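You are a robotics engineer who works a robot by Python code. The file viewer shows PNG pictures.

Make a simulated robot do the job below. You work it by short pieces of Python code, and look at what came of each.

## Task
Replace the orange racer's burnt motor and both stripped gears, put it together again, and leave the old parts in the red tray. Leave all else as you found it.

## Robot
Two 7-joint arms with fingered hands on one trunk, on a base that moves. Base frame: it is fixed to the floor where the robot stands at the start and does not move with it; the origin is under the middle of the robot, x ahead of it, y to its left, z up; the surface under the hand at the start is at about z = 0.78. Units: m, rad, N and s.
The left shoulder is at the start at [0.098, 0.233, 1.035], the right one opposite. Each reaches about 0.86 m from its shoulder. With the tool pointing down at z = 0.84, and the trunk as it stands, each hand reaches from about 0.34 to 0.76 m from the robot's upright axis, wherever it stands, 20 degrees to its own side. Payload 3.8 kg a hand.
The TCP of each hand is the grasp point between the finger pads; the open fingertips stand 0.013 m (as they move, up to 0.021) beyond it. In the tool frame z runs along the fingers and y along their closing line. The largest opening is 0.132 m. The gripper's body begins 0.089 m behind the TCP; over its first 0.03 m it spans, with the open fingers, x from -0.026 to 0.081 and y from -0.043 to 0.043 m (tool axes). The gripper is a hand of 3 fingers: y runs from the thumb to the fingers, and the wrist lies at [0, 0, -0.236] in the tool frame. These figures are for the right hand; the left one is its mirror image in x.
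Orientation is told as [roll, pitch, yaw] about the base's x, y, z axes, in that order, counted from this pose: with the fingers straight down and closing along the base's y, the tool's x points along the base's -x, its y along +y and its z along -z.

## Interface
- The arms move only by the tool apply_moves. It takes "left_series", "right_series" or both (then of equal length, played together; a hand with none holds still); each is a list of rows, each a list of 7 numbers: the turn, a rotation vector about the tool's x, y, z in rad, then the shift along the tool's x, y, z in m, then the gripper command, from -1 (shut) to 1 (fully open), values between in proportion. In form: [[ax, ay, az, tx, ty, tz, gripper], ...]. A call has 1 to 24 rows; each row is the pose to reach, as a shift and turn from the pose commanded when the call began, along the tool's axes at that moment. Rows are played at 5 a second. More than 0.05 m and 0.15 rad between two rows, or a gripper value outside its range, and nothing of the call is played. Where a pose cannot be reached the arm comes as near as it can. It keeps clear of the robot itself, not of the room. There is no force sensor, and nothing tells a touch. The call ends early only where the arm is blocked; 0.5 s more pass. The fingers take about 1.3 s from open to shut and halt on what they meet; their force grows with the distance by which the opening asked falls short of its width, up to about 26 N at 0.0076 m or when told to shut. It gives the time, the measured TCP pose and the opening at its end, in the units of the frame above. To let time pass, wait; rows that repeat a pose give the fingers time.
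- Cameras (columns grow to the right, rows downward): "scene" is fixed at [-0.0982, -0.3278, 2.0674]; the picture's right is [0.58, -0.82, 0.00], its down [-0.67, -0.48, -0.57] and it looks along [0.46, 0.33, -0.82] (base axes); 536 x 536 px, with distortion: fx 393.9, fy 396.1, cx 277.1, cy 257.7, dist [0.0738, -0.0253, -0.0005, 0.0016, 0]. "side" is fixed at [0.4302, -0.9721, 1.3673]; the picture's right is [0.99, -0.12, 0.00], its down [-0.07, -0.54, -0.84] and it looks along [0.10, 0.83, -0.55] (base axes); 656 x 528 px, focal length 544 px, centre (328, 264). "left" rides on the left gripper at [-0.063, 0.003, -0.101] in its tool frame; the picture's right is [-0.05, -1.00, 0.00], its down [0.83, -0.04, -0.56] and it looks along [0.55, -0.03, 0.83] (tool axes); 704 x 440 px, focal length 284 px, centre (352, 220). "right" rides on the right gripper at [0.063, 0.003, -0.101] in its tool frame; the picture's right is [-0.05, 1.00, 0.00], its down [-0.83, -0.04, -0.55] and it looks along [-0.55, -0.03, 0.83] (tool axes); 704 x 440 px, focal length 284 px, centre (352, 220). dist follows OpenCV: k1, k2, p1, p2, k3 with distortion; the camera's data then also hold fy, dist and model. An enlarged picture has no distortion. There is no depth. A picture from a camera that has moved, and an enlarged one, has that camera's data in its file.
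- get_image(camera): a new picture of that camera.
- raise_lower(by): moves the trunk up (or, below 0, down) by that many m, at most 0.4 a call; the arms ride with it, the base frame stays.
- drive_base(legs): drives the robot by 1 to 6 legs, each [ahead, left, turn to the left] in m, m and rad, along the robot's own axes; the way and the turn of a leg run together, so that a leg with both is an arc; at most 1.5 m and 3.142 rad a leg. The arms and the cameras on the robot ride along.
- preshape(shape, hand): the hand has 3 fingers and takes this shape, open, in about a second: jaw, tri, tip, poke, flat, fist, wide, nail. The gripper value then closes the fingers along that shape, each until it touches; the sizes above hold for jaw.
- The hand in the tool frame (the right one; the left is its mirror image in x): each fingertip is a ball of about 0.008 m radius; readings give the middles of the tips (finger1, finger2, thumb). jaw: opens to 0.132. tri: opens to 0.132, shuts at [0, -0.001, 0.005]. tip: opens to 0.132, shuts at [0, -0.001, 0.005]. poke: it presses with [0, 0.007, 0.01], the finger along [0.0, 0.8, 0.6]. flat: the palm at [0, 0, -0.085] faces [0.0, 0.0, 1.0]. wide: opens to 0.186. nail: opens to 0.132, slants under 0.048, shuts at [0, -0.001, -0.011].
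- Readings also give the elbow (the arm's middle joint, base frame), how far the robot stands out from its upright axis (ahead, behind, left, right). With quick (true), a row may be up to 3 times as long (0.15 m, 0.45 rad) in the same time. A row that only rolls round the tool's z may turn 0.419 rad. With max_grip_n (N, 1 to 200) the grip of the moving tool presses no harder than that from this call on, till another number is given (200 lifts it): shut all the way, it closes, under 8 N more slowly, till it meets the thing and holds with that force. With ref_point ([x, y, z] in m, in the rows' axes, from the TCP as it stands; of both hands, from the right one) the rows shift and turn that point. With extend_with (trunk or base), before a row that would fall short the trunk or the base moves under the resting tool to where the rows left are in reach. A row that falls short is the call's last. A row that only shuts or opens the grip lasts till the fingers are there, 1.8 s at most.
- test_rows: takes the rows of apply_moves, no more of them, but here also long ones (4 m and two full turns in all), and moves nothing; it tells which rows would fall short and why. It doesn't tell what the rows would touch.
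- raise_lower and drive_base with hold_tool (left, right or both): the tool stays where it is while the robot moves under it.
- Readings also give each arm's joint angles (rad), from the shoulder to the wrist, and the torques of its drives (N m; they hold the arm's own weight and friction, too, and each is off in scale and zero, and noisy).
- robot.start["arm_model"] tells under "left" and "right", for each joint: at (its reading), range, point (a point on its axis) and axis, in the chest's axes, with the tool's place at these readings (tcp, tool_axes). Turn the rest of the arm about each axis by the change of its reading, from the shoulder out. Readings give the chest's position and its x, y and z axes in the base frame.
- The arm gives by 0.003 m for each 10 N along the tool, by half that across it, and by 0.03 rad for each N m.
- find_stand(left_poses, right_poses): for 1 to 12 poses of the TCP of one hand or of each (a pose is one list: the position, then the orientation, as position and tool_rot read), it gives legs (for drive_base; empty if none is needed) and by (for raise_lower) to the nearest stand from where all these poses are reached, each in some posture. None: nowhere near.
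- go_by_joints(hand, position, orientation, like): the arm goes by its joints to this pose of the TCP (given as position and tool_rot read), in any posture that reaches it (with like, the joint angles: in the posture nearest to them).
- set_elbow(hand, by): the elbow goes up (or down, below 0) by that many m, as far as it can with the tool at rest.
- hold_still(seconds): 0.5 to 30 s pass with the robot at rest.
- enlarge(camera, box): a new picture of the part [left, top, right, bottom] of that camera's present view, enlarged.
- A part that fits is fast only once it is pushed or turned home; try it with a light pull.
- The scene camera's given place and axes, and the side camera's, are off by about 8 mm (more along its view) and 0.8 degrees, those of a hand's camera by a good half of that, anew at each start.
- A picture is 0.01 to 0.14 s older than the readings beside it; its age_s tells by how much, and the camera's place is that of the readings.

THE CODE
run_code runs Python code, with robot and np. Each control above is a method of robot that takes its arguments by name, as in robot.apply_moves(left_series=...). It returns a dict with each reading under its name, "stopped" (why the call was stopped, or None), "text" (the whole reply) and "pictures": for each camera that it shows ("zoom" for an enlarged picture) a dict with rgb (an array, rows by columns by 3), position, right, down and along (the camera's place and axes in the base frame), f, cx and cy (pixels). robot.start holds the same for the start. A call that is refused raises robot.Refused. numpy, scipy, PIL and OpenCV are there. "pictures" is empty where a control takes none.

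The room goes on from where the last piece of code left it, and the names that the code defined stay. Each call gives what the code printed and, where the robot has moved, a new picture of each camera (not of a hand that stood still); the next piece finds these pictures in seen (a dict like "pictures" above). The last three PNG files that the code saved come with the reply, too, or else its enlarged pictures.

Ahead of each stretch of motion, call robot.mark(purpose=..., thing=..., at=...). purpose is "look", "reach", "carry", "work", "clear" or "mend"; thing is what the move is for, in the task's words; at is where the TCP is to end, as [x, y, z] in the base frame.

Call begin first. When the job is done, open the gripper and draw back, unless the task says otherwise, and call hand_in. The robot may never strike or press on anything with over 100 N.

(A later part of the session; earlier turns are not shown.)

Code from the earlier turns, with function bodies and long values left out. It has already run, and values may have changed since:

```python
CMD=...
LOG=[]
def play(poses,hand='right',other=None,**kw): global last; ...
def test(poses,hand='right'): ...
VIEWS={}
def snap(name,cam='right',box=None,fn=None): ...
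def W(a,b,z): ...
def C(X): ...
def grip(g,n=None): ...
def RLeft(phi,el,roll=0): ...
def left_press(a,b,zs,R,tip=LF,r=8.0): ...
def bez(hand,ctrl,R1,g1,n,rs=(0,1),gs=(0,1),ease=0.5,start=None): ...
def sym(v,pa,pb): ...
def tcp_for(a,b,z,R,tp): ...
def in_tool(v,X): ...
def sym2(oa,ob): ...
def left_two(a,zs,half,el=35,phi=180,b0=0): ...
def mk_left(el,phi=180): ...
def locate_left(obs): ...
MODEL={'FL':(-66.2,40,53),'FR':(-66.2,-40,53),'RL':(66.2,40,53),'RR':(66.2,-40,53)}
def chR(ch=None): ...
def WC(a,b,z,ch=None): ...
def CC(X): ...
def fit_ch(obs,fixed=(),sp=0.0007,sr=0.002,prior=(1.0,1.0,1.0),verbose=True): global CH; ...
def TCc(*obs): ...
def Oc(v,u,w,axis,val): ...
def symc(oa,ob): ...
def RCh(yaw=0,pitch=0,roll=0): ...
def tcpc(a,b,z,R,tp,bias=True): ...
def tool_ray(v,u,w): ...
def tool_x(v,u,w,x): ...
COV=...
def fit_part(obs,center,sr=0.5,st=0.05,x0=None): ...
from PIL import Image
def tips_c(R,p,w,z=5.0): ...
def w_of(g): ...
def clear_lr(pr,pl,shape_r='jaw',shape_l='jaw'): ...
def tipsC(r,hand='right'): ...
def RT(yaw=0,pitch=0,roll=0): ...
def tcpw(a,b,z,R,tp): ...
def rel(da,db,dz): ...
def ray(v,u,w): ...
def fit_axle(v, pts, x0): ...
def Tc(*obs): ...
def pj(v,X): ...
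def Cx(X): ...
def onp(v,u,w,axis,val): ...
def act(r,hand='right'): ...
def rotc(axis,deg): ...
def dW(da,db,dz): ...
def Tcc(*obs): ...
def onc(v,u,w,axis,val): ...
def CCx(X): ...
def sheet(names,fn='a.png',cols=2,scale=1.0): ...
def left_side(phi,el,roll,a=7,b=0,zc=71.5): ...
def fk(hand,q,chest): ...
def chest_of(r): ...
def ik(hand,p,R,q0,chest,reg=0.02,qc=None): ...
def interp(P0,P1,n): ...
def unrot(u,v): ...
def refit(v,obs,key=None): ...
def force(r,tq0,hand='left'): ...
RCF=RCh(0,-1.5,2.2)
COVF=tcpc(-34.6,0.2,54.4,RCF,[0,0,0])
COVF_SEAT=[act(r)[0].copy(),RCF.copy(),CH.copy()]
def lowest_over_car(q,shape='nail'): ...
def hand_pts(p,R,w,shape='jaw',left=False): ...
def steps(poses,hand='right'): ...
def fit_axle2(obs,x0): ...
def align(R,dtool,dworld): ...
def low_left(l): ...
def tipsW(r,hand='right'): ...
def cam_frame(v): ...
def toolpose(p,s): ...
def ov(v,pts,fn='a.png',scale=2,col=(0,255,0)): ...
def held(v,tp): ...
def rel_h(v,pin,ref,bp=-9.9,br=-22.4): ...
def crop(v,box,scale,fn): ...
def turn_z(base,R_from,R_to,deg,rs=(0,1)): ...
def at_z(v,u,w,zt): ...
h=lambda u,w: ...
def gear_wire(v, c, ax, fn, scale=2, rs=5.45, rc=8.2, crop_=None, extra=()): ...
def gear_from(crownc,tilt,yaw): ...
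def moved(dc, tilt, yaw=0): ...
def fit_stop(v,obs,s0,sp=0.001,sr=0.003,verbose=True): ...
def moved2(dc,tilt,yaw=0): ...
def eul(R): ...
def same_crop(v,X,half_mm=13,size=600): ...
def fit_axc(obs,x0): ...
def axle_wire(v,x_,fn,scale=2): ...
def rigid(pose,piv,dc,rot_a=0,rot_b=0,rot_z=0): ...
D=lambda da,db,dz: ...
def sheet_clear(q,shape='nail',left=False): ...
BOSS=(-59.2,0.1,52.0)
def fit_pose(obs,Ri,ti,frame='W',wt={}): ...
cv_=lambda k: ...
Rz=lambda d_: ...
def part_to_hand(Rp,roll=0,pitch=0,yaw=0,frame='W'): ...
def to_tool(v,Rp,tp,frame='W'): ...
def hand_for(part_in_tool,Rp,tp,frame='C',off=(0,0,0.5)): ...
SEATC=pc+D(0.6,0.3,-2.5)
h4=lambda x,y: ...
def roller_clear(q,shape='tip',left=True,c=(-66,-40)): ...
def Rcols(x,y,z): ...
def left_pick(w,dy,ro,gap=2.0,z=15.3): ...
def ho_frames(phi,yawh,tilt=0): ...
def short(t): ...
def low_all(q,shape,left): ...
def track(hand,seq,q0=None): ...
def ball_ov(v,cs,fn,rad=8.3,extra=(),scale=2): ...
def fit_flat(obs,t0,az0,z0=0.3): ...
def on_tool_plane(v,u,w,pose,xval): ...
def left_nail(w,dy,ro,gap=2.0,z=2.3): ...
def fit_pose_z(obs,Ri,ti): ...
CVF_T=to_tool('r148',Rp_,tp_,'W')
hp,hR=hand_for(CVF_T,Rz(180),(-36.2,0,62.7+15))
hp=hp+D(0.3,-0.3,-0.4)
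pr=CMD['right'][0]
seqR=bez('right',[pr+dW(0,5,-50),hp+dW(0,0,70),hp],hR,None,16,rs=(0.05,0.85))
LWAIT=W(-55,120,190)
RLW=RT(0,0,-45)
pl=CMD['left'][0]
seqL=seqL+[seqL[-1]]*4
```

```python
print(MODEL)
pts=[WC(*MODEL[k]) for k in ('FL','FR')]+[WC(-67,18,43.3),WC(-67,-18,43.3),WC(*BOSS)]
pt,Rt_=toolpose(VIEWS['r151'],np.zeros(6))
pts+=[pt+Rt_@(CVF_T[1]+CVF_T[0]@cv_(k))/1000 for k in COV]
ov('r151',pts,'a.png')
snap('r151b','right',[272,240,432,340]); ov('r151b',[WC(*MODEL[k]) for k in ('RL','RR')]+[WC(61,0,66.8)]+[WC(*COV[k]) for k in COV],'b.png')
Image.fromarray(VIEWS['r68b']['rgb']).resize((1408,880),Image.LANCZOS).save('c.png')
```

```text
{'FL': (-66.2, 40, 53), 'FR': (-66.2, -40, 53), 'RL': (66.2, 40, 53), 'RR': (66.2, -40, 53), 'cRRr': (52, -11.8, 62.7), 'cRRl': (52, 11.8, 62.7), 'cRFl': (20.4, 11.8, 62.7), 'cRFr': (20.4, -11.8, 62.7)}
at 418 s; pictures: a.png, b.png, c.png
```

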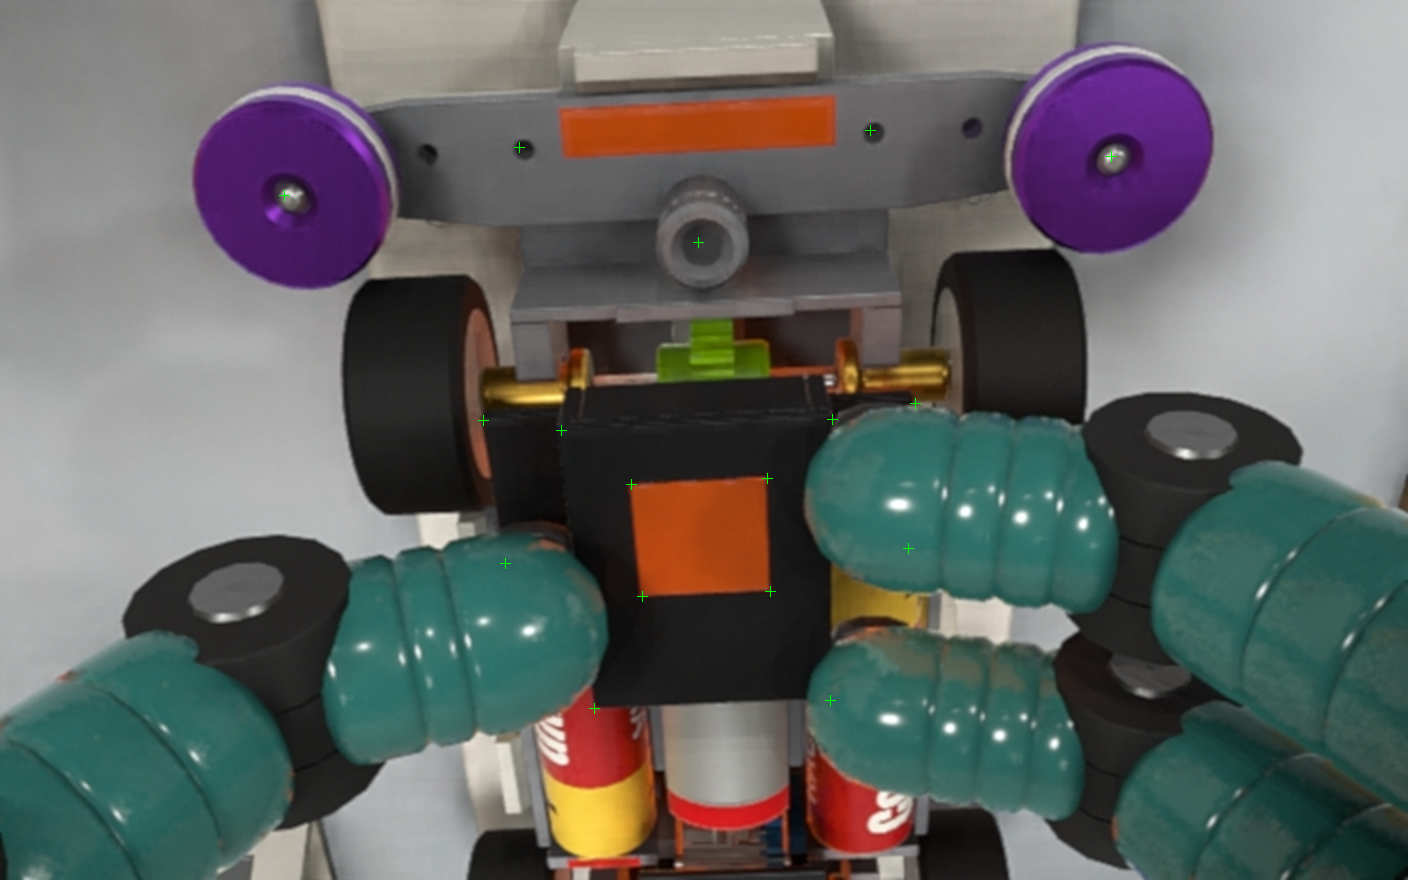

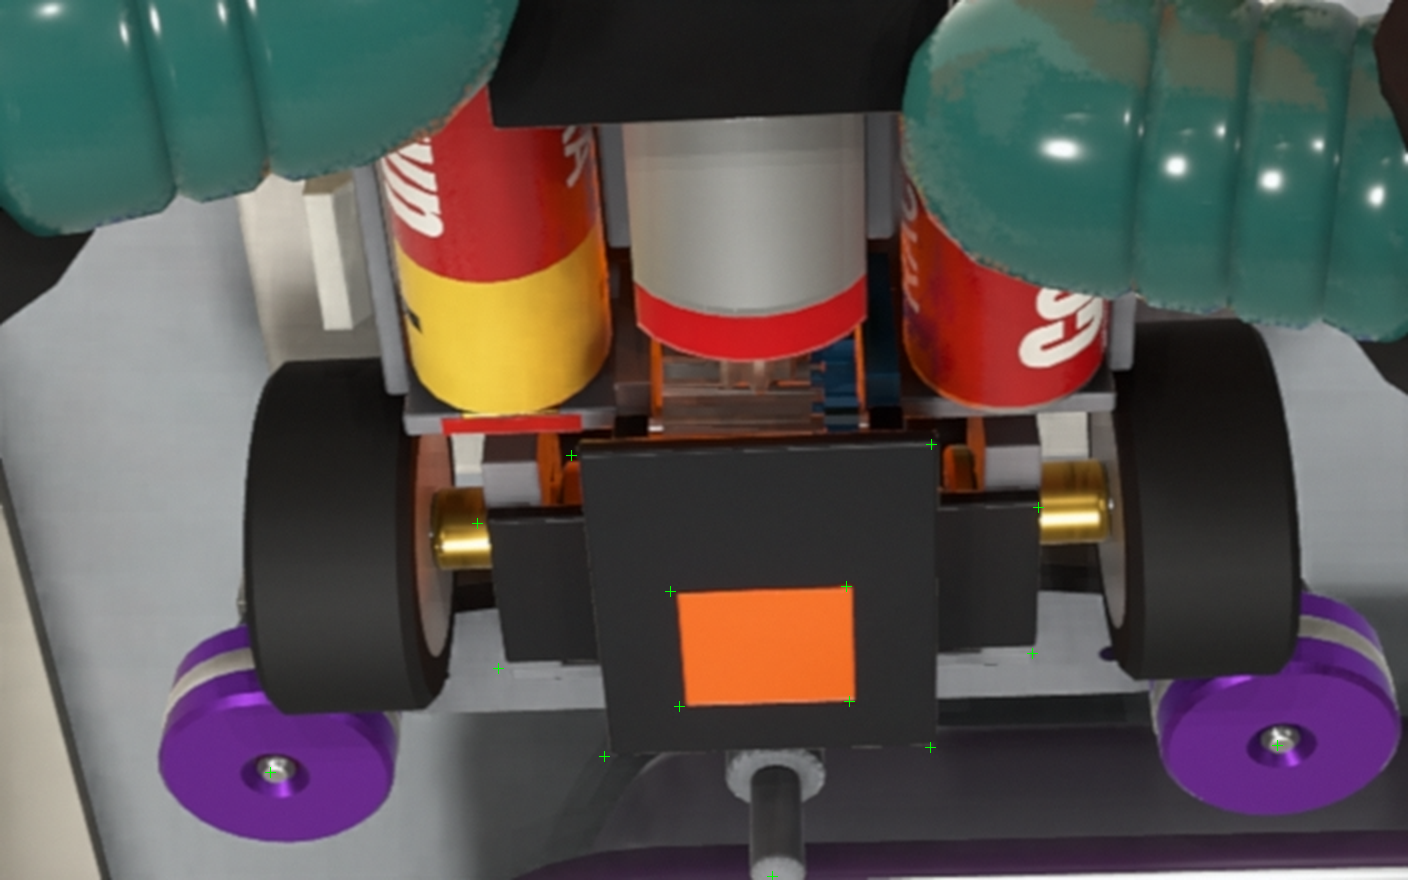

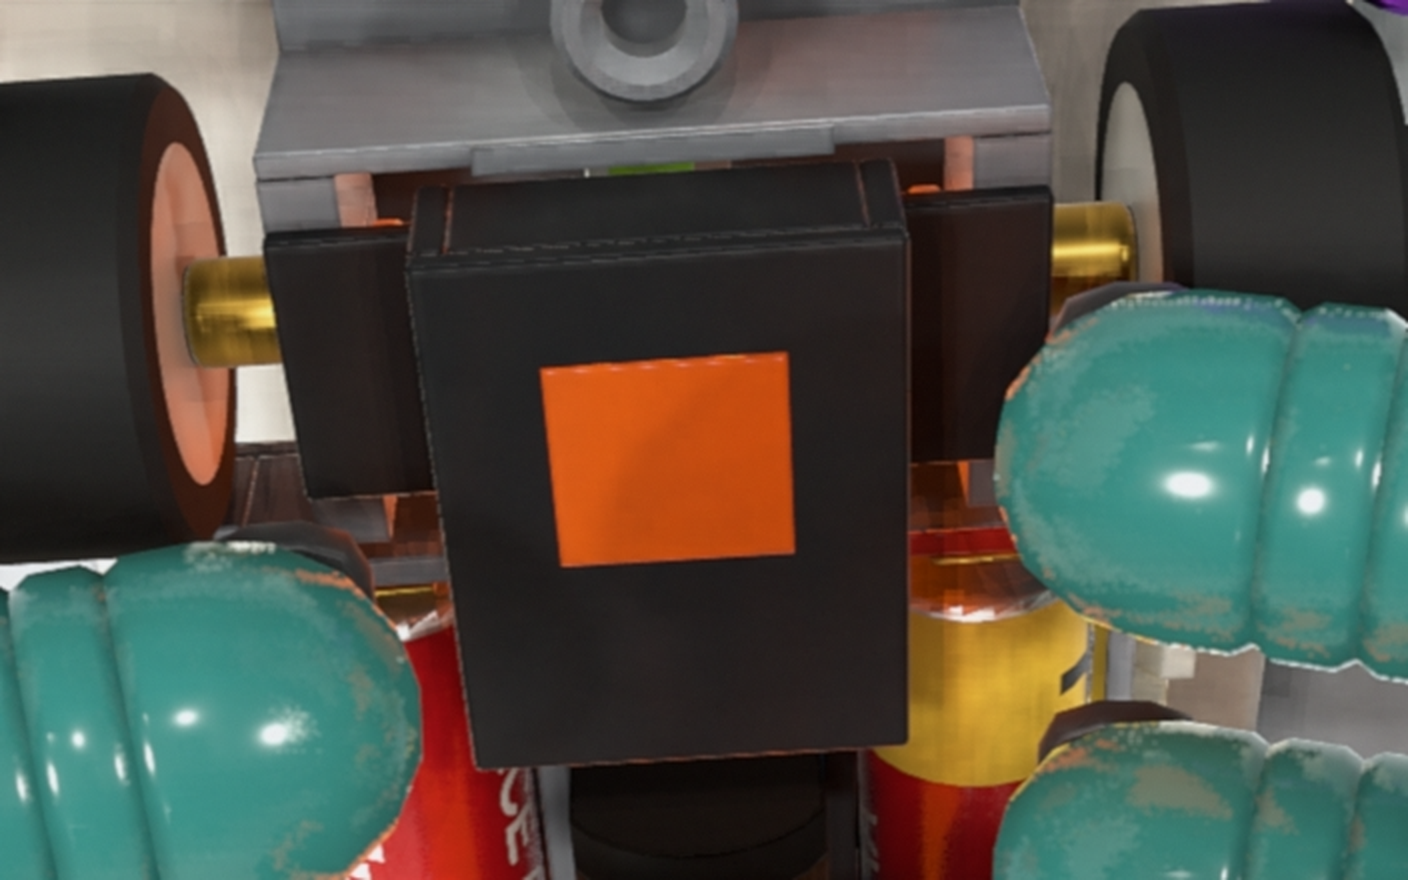

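```python
obs=[('r151','FR',*h(291,198)),('r151','FL',*h(1113,158)),('r151',(-67,-18,43.3),*h(523,149)),('r151',(-67,18,43.3),*h(874,132)),('r151',tuple(BOSS),*h(703,242)),
('r151b','RR',*h(276,769)),('r151b','RL',*h(1280,740)),('r151b',COV['s1'],*h(678,594)),('r151b',COV['s2'],*h(852,587)),('r151b',COV['s3'],*h(855,700)),('r151b',COV['s4'],*h(686,706))]
fit_ch(obs,prior=(0.5,0.5,0.5))
pk={'RL':(561,430),'RR':(833,419),'FL':(594,707),'s3':(631,484),'s4':(767,477),'s1':(770,591),'s2':(641,596),'w2':(483,419),'w4':(915,402)}
Rp_,tp_=fit_pose([('r151',cv_(k),*h(*v)) for k,v in pk.items()],Rz(180),(-36.2,0,77.7),'C')
print(to_tool('r151',Rp_,tp_,'C'))
pk={'RL':(410,272),'RR':(906,238),'FL':(476,768),'FR':(907,743),'s3':(541,368),'s4':(787,351),'s1':(795,552),'s2':(561,567),'w2':(267,244),'w4':(1051,196),'w1':(307,497)}
fit_pose([('r68b',cv_(k),*h(*v)) for k,v in pk.items()],Rz(180),(-36.2,0,62.7),'C')
ov('r68b',[WC(*BOSS)]+[WC(*(np.array([-36.2,0,62.7])+Rz(180)@cv_(k))) for k in COV],'a.png')
ov('s151',[WC(*MODEL[k]) for k in ('FL','FR','RL','RR')]+[WC(*BOSS)]+[WC(*(tp_+Rp_@cv_(k))) for k in COV],'b.png')
```

```text
chassis [-0.5   0.07  0.19] res [-1. -0.  1.  0.  0.  0. -0.  0. -0.  1.  0.  1.  1.  2. -1. -2.  0. -1.  0. -0. -0. -1.]
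  right rot mrad [ 0.8 -0.9 -0.1] shift [-0.19 -0.26  0.27]
t [-36.29  -0.74  77.03] zyx [179.8  -0.1   0.1] res [-0. -0. -0.  0.  0.  0.  0. -1.  0.  0. -0. -0.  0. -0. -0.  0.  0.  0.]
(array([[ 1.    ,  0.0043,  0.0061],
       [ 0.0042, -1.    ,  0.0059],
       [ 0.0061, -0.0058, -1.    ]]), array([-0.3105, -1.2183, -4.1235]))
t [-35.91  -0.46  60.5 ] zyx [-179.4   -0.4   -0.2] res [-1. -1.  0.  1.  1. -2. -1. -1. -0. -3.  1. -1. -0. -1.  0. -2. -2.  2.  2.  3.  1.  4.]
at 418 s; pictures: a.png, b.png
```

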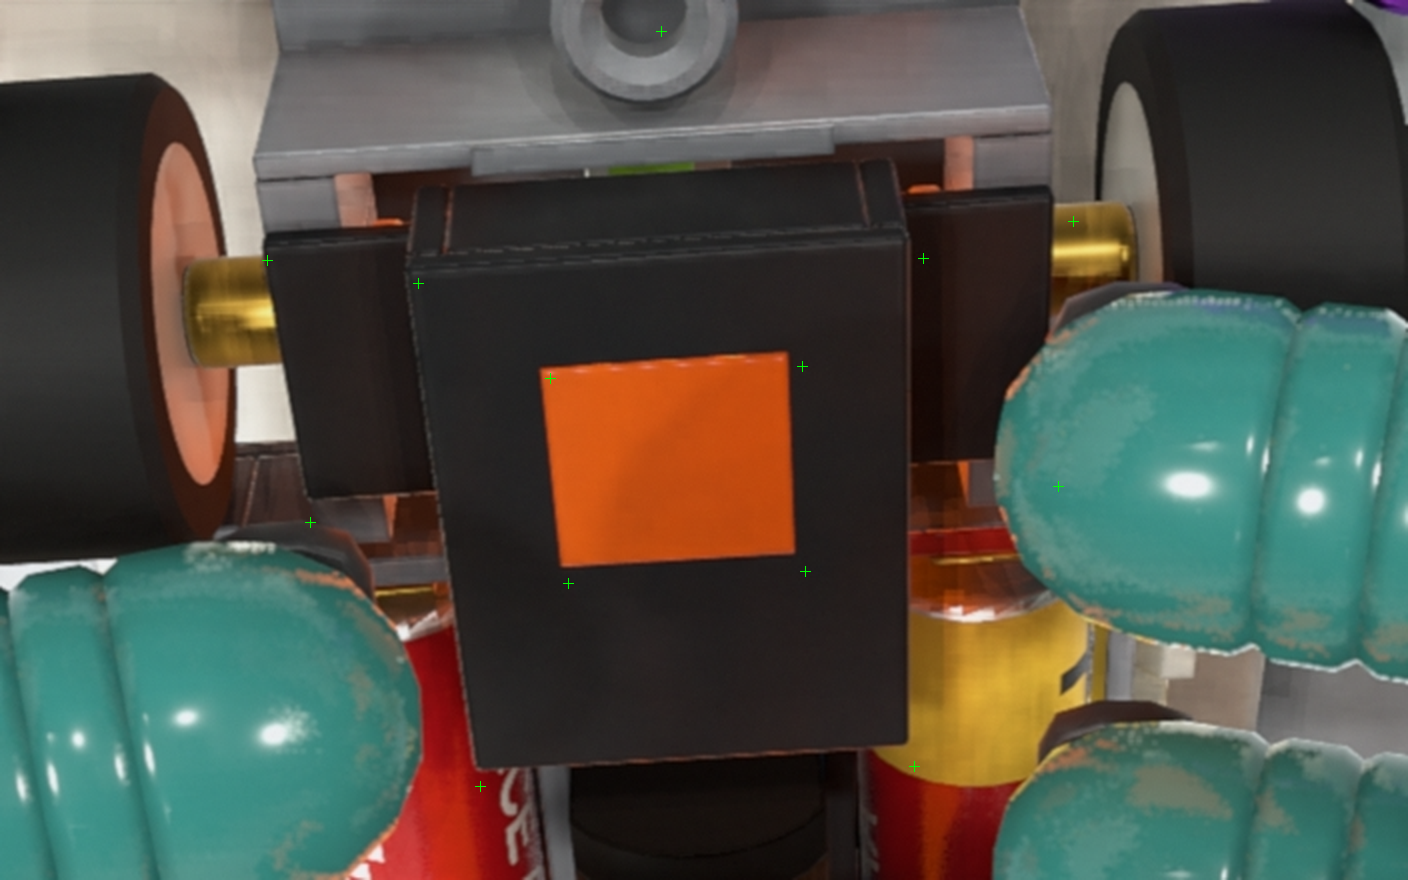

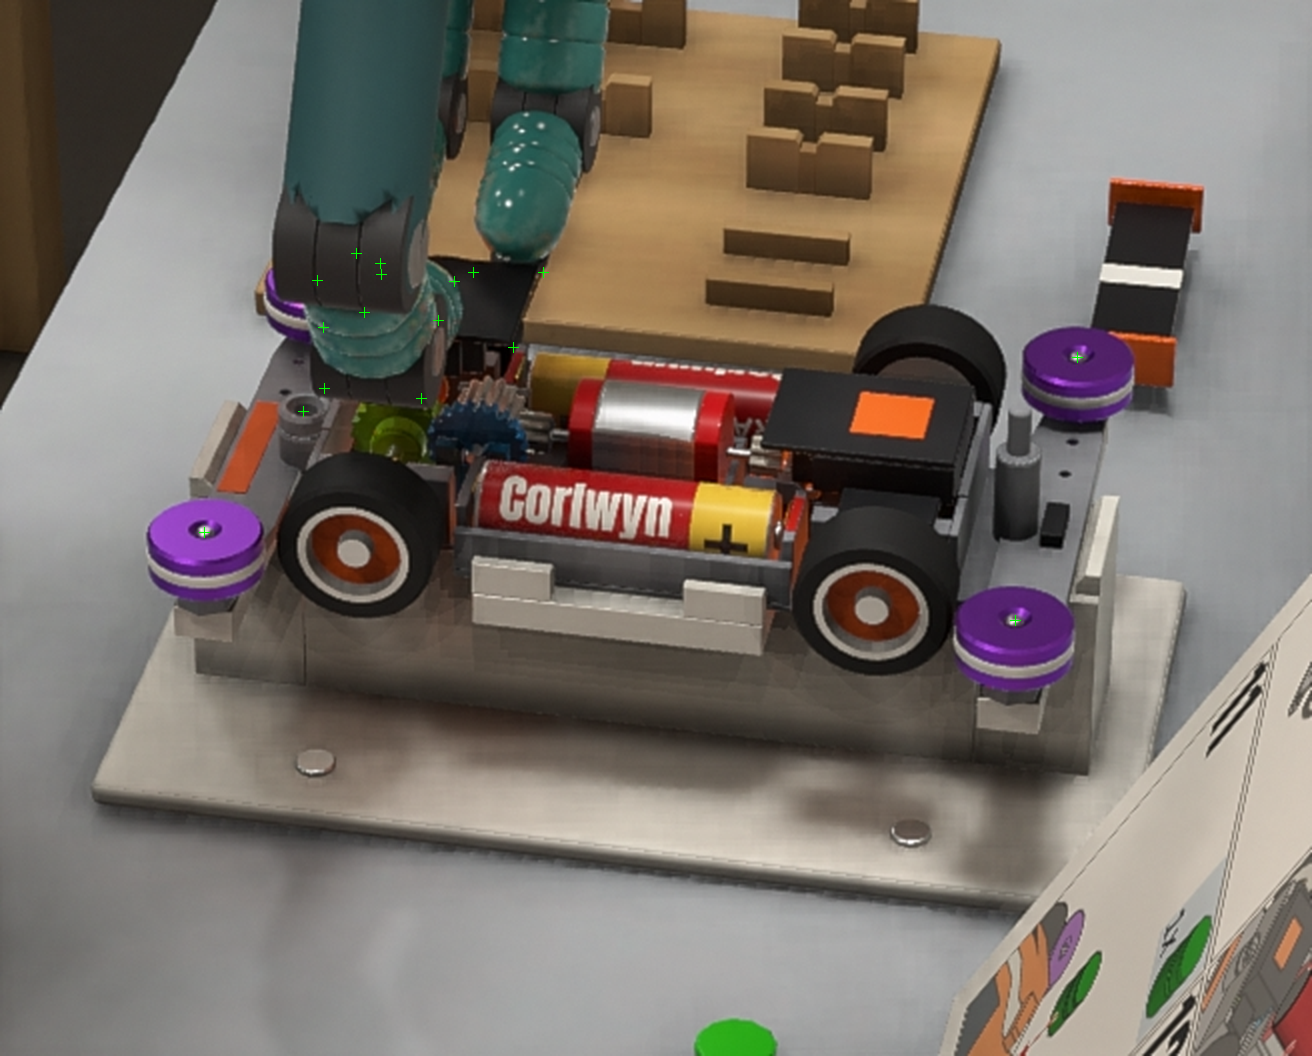

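```python
snap('s151z','side',[285,245,365,305])
ov('s151z',[WC(*MODEL[k]) for k in ('FL','FR','RL','RR')]+[WC(*BOSS)]+[WC(*(tp_+Rp_@cv_(k))) for k in ('FL','FR')]+[WC(*COV[k]) for k in COV],'a.png')
for v,fn in (('s67','b.png'),('s68','c.png')):
    ov(v,[WC(*MODEL[k]) for k in ('FL','FR','RL','RR')]+[WC(*BOSS)]+[WC(*(np.array([-36.2,0,62.7])+Rz(180)@cv_(k))) for k in COV],fn)
```

```text
at 418 s; pictures: a.png, b.png, c.png
```

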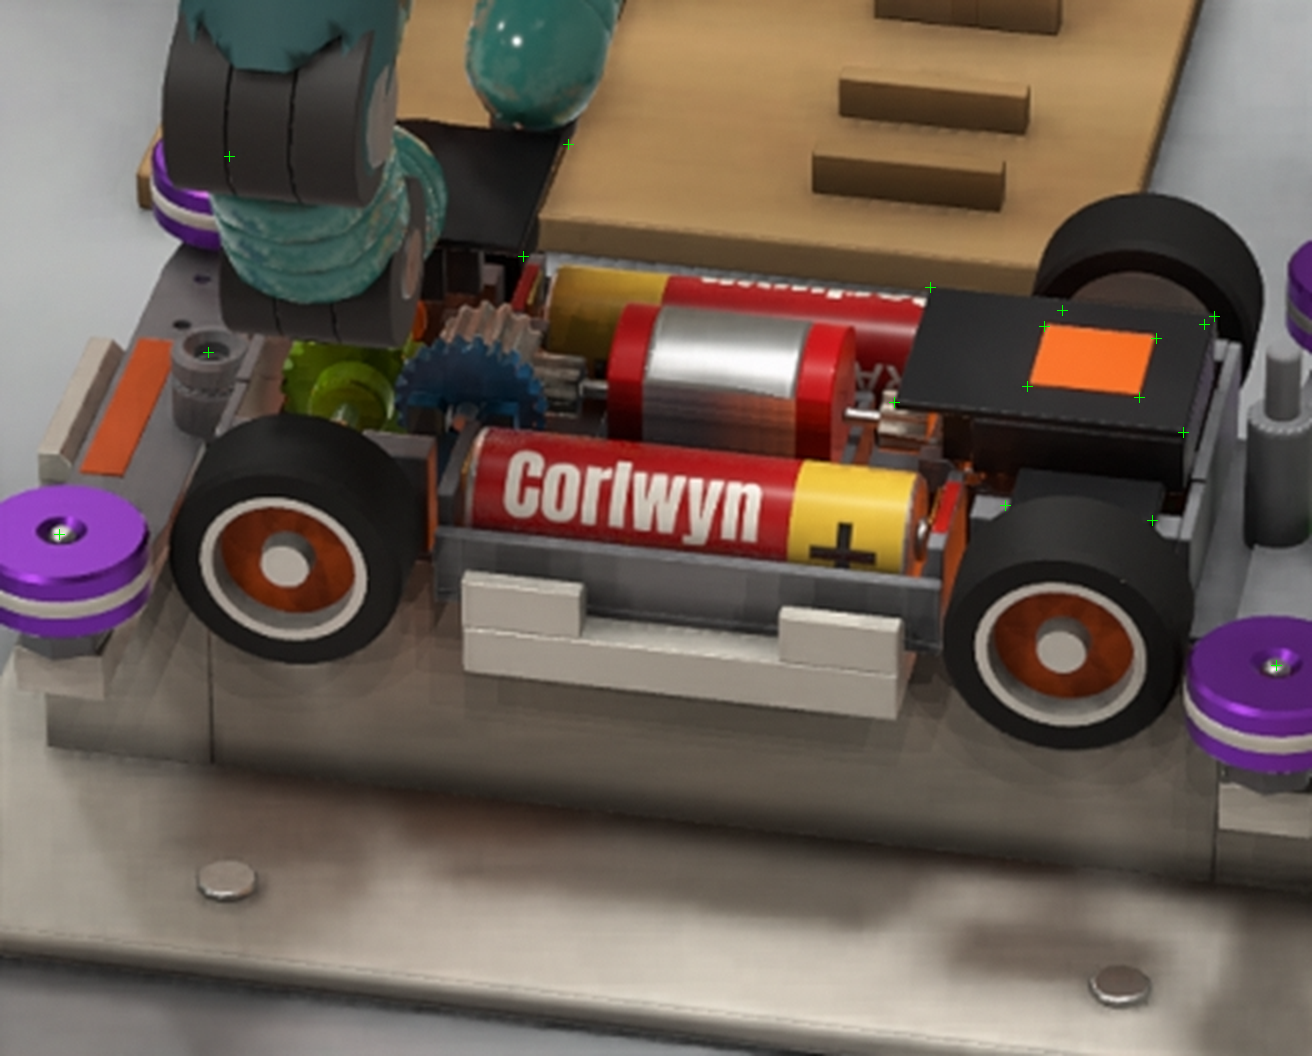

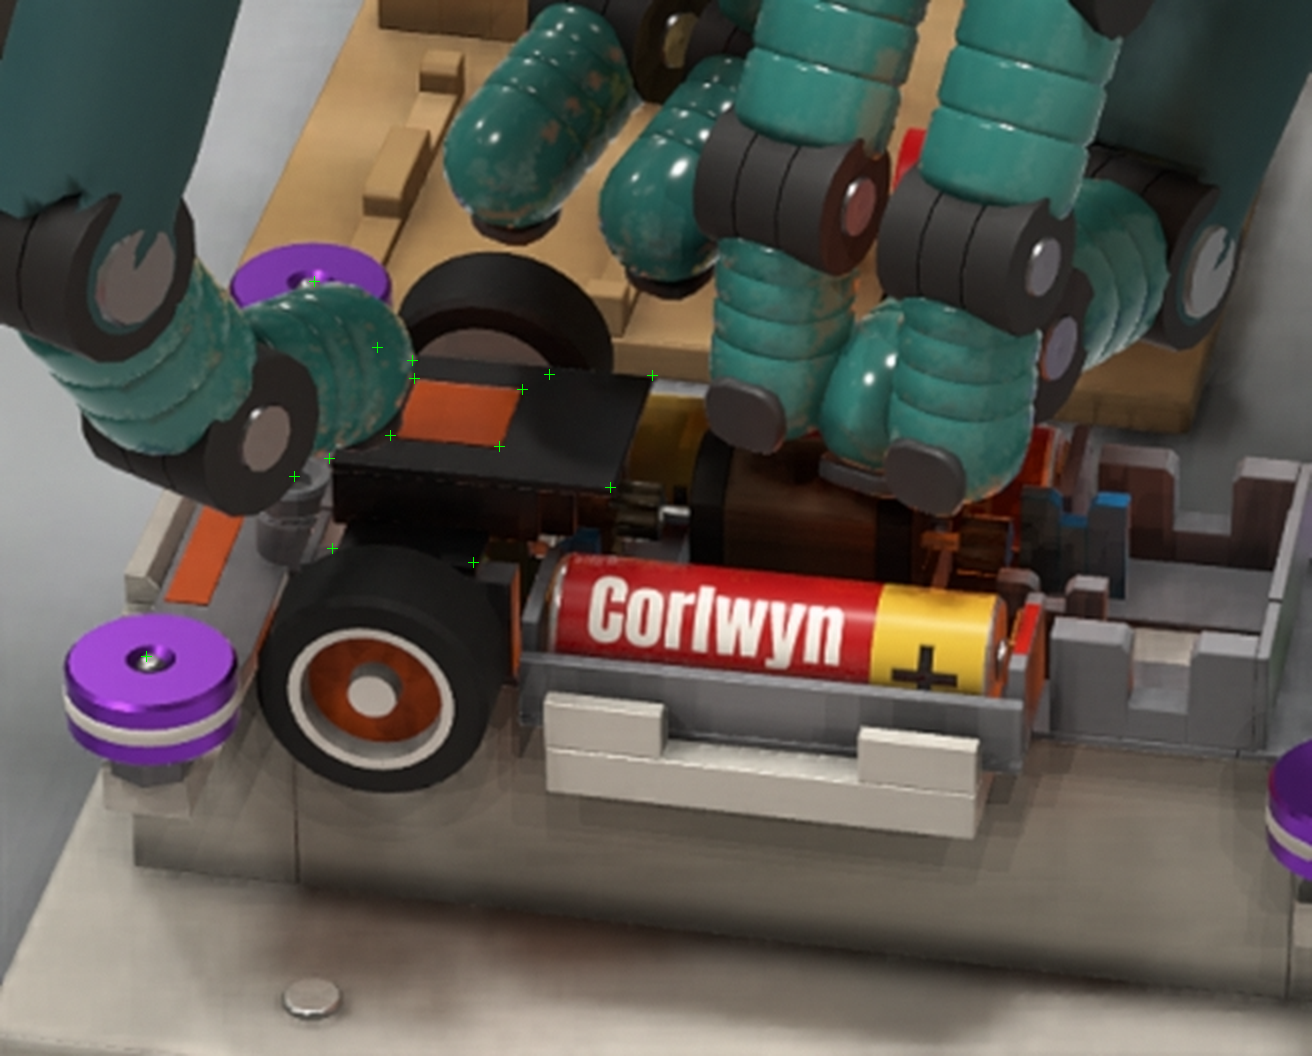

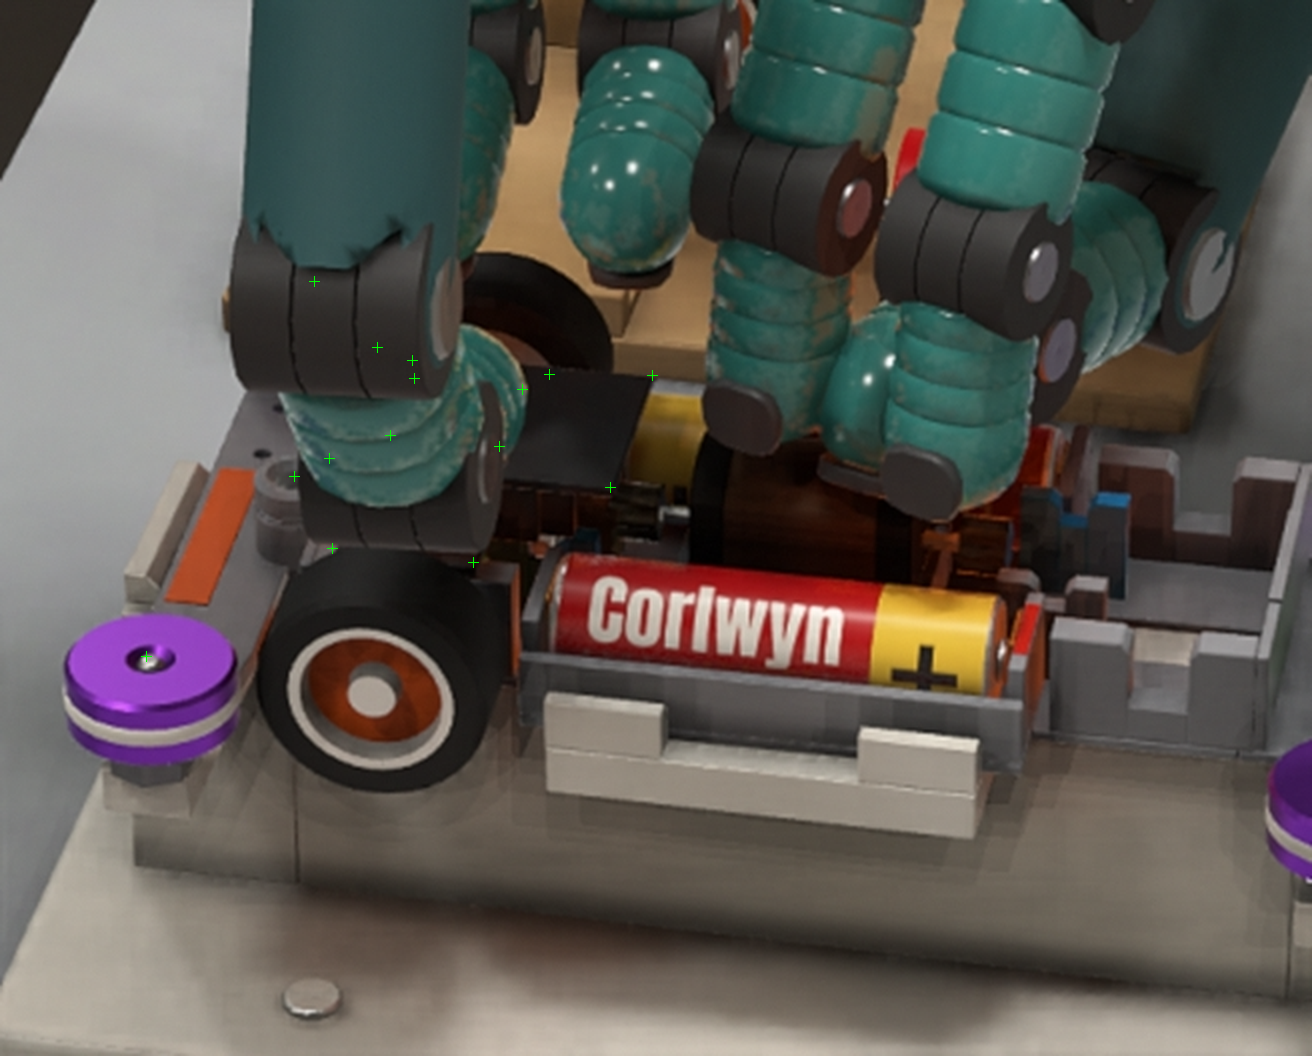

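```python
tg=rigid(CMD['right'],(-36.2,0,78),(0.1,0.7,-13.0),rot_z=0.2)
p0=CMD['right'][0]
seq=bez('right',[p0+D(0.1,0.7,-3),tg[0]],tg[1],None,5,rs=(0,0.5))
robot.mark(purpose='carry',thing='front gear cover',at=[float(x) for x in tg[0]])
r=play(seq); tq0=np.array(r['right_joint torques'])
snap('r152','right',[272,130,432,230],'a.png'); snap('s152','side',[285,245,365,305])
ov('s152',[WC(*MODEL[k]) for k in ('FL','FR')]+[WC(*BOSS)]+[WC(*(np.array([-36.2,0,65.2])+Rz(180)@cv_(k))) for k in ('FL','FR')],'b.png')
ov('r152',[WC(*BOSS),WC(-67,18,43.3),WC(-67,-18,43.3)]+[WC(*(np.array([-36.2,0,65.2])+Rz(180)@cv_(k))) for k in COV],'a.png')
```

```text
t 419.1 right pos [ 0.4958 -0.139   0.8395] err mm [-0.2 -0.7 -0.2] rot err mrad [ 1. -5. -3.] w 0.0163 stopped None
at 419 s; pictures: scene, right, side, b.png, a.png
```

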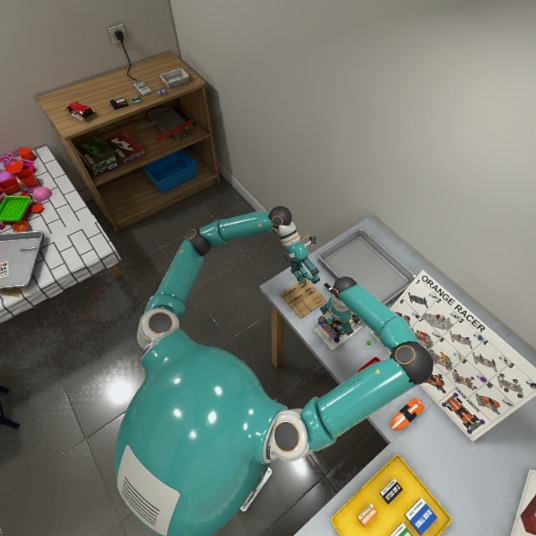

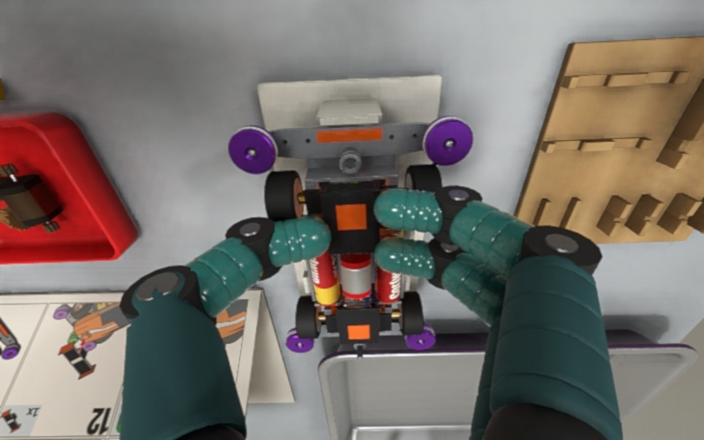

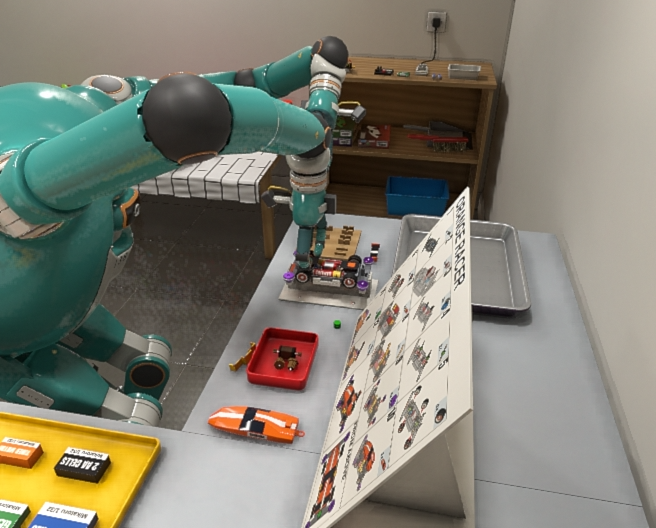

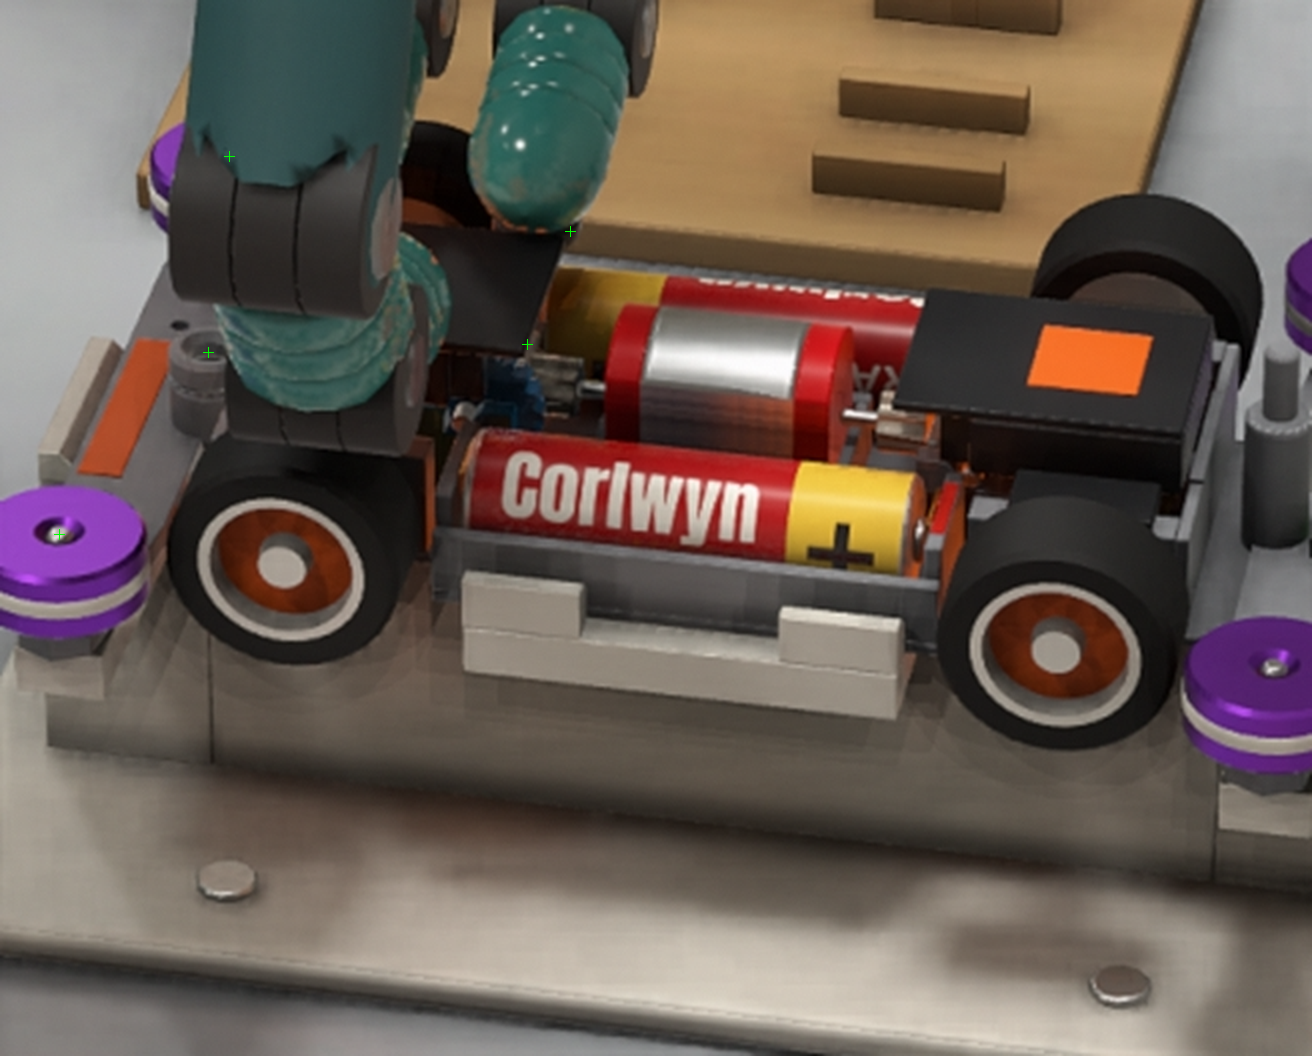

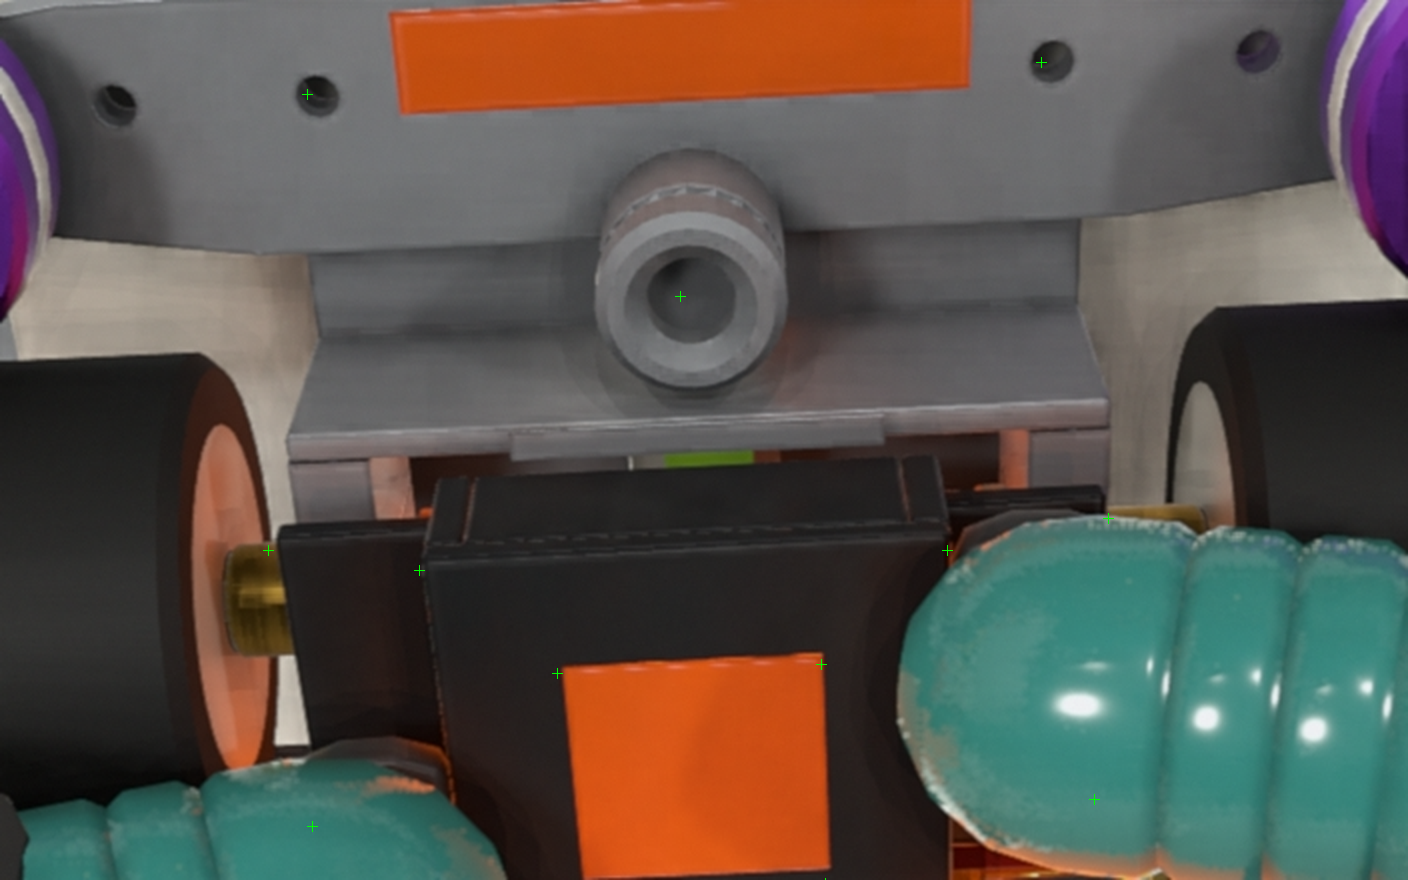

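```python
p0,Rk,g_=CMD['right']
CVF_UP=p0+D(0.1,0.5,0)
seq=[(p0+D(0.1,0.5,dz),Rk,g_) for dz in (-0.7,-2.2,-4,-6,-7.8,-9)]
robot.mark(purpose='work',thing='front gear cover',at=[float(x) for x in seq[-1][0]])
r=play(seq); print(force(r,tq0,'right'))
snap('r153','right',[272,130,432,230]); snap('s153','side',[285,245,365,305])
ov('s153',[WC(*MODEL[k]) for k in ('FL','FR')]+[WC(*BOSS)]+[WC(*(np.array([-36.2,0,62.7])+Rz(180)@cv_(k))) for k in ('FL','FR')],'b.png')
ov('r153',[WC(*BOSS),WC(-67,18,43.3),WC(-67,-18,43.3)]+[WC(*(np.array([-36.2,0,62.7])+Rz(180)@cv_(k))) for k in COV],'a.png')
```

```text
t 420.5 right pos [ 0.4963 -0.1375  0.8366] err mm [0.  0.3 5.9] rot err mrad [ 3. -9. -3.] w 0.0178 stopped None
[-1.7  0.7 -9.7]
at 421 s; pictures: scene, right, side, b.png, a.png
```

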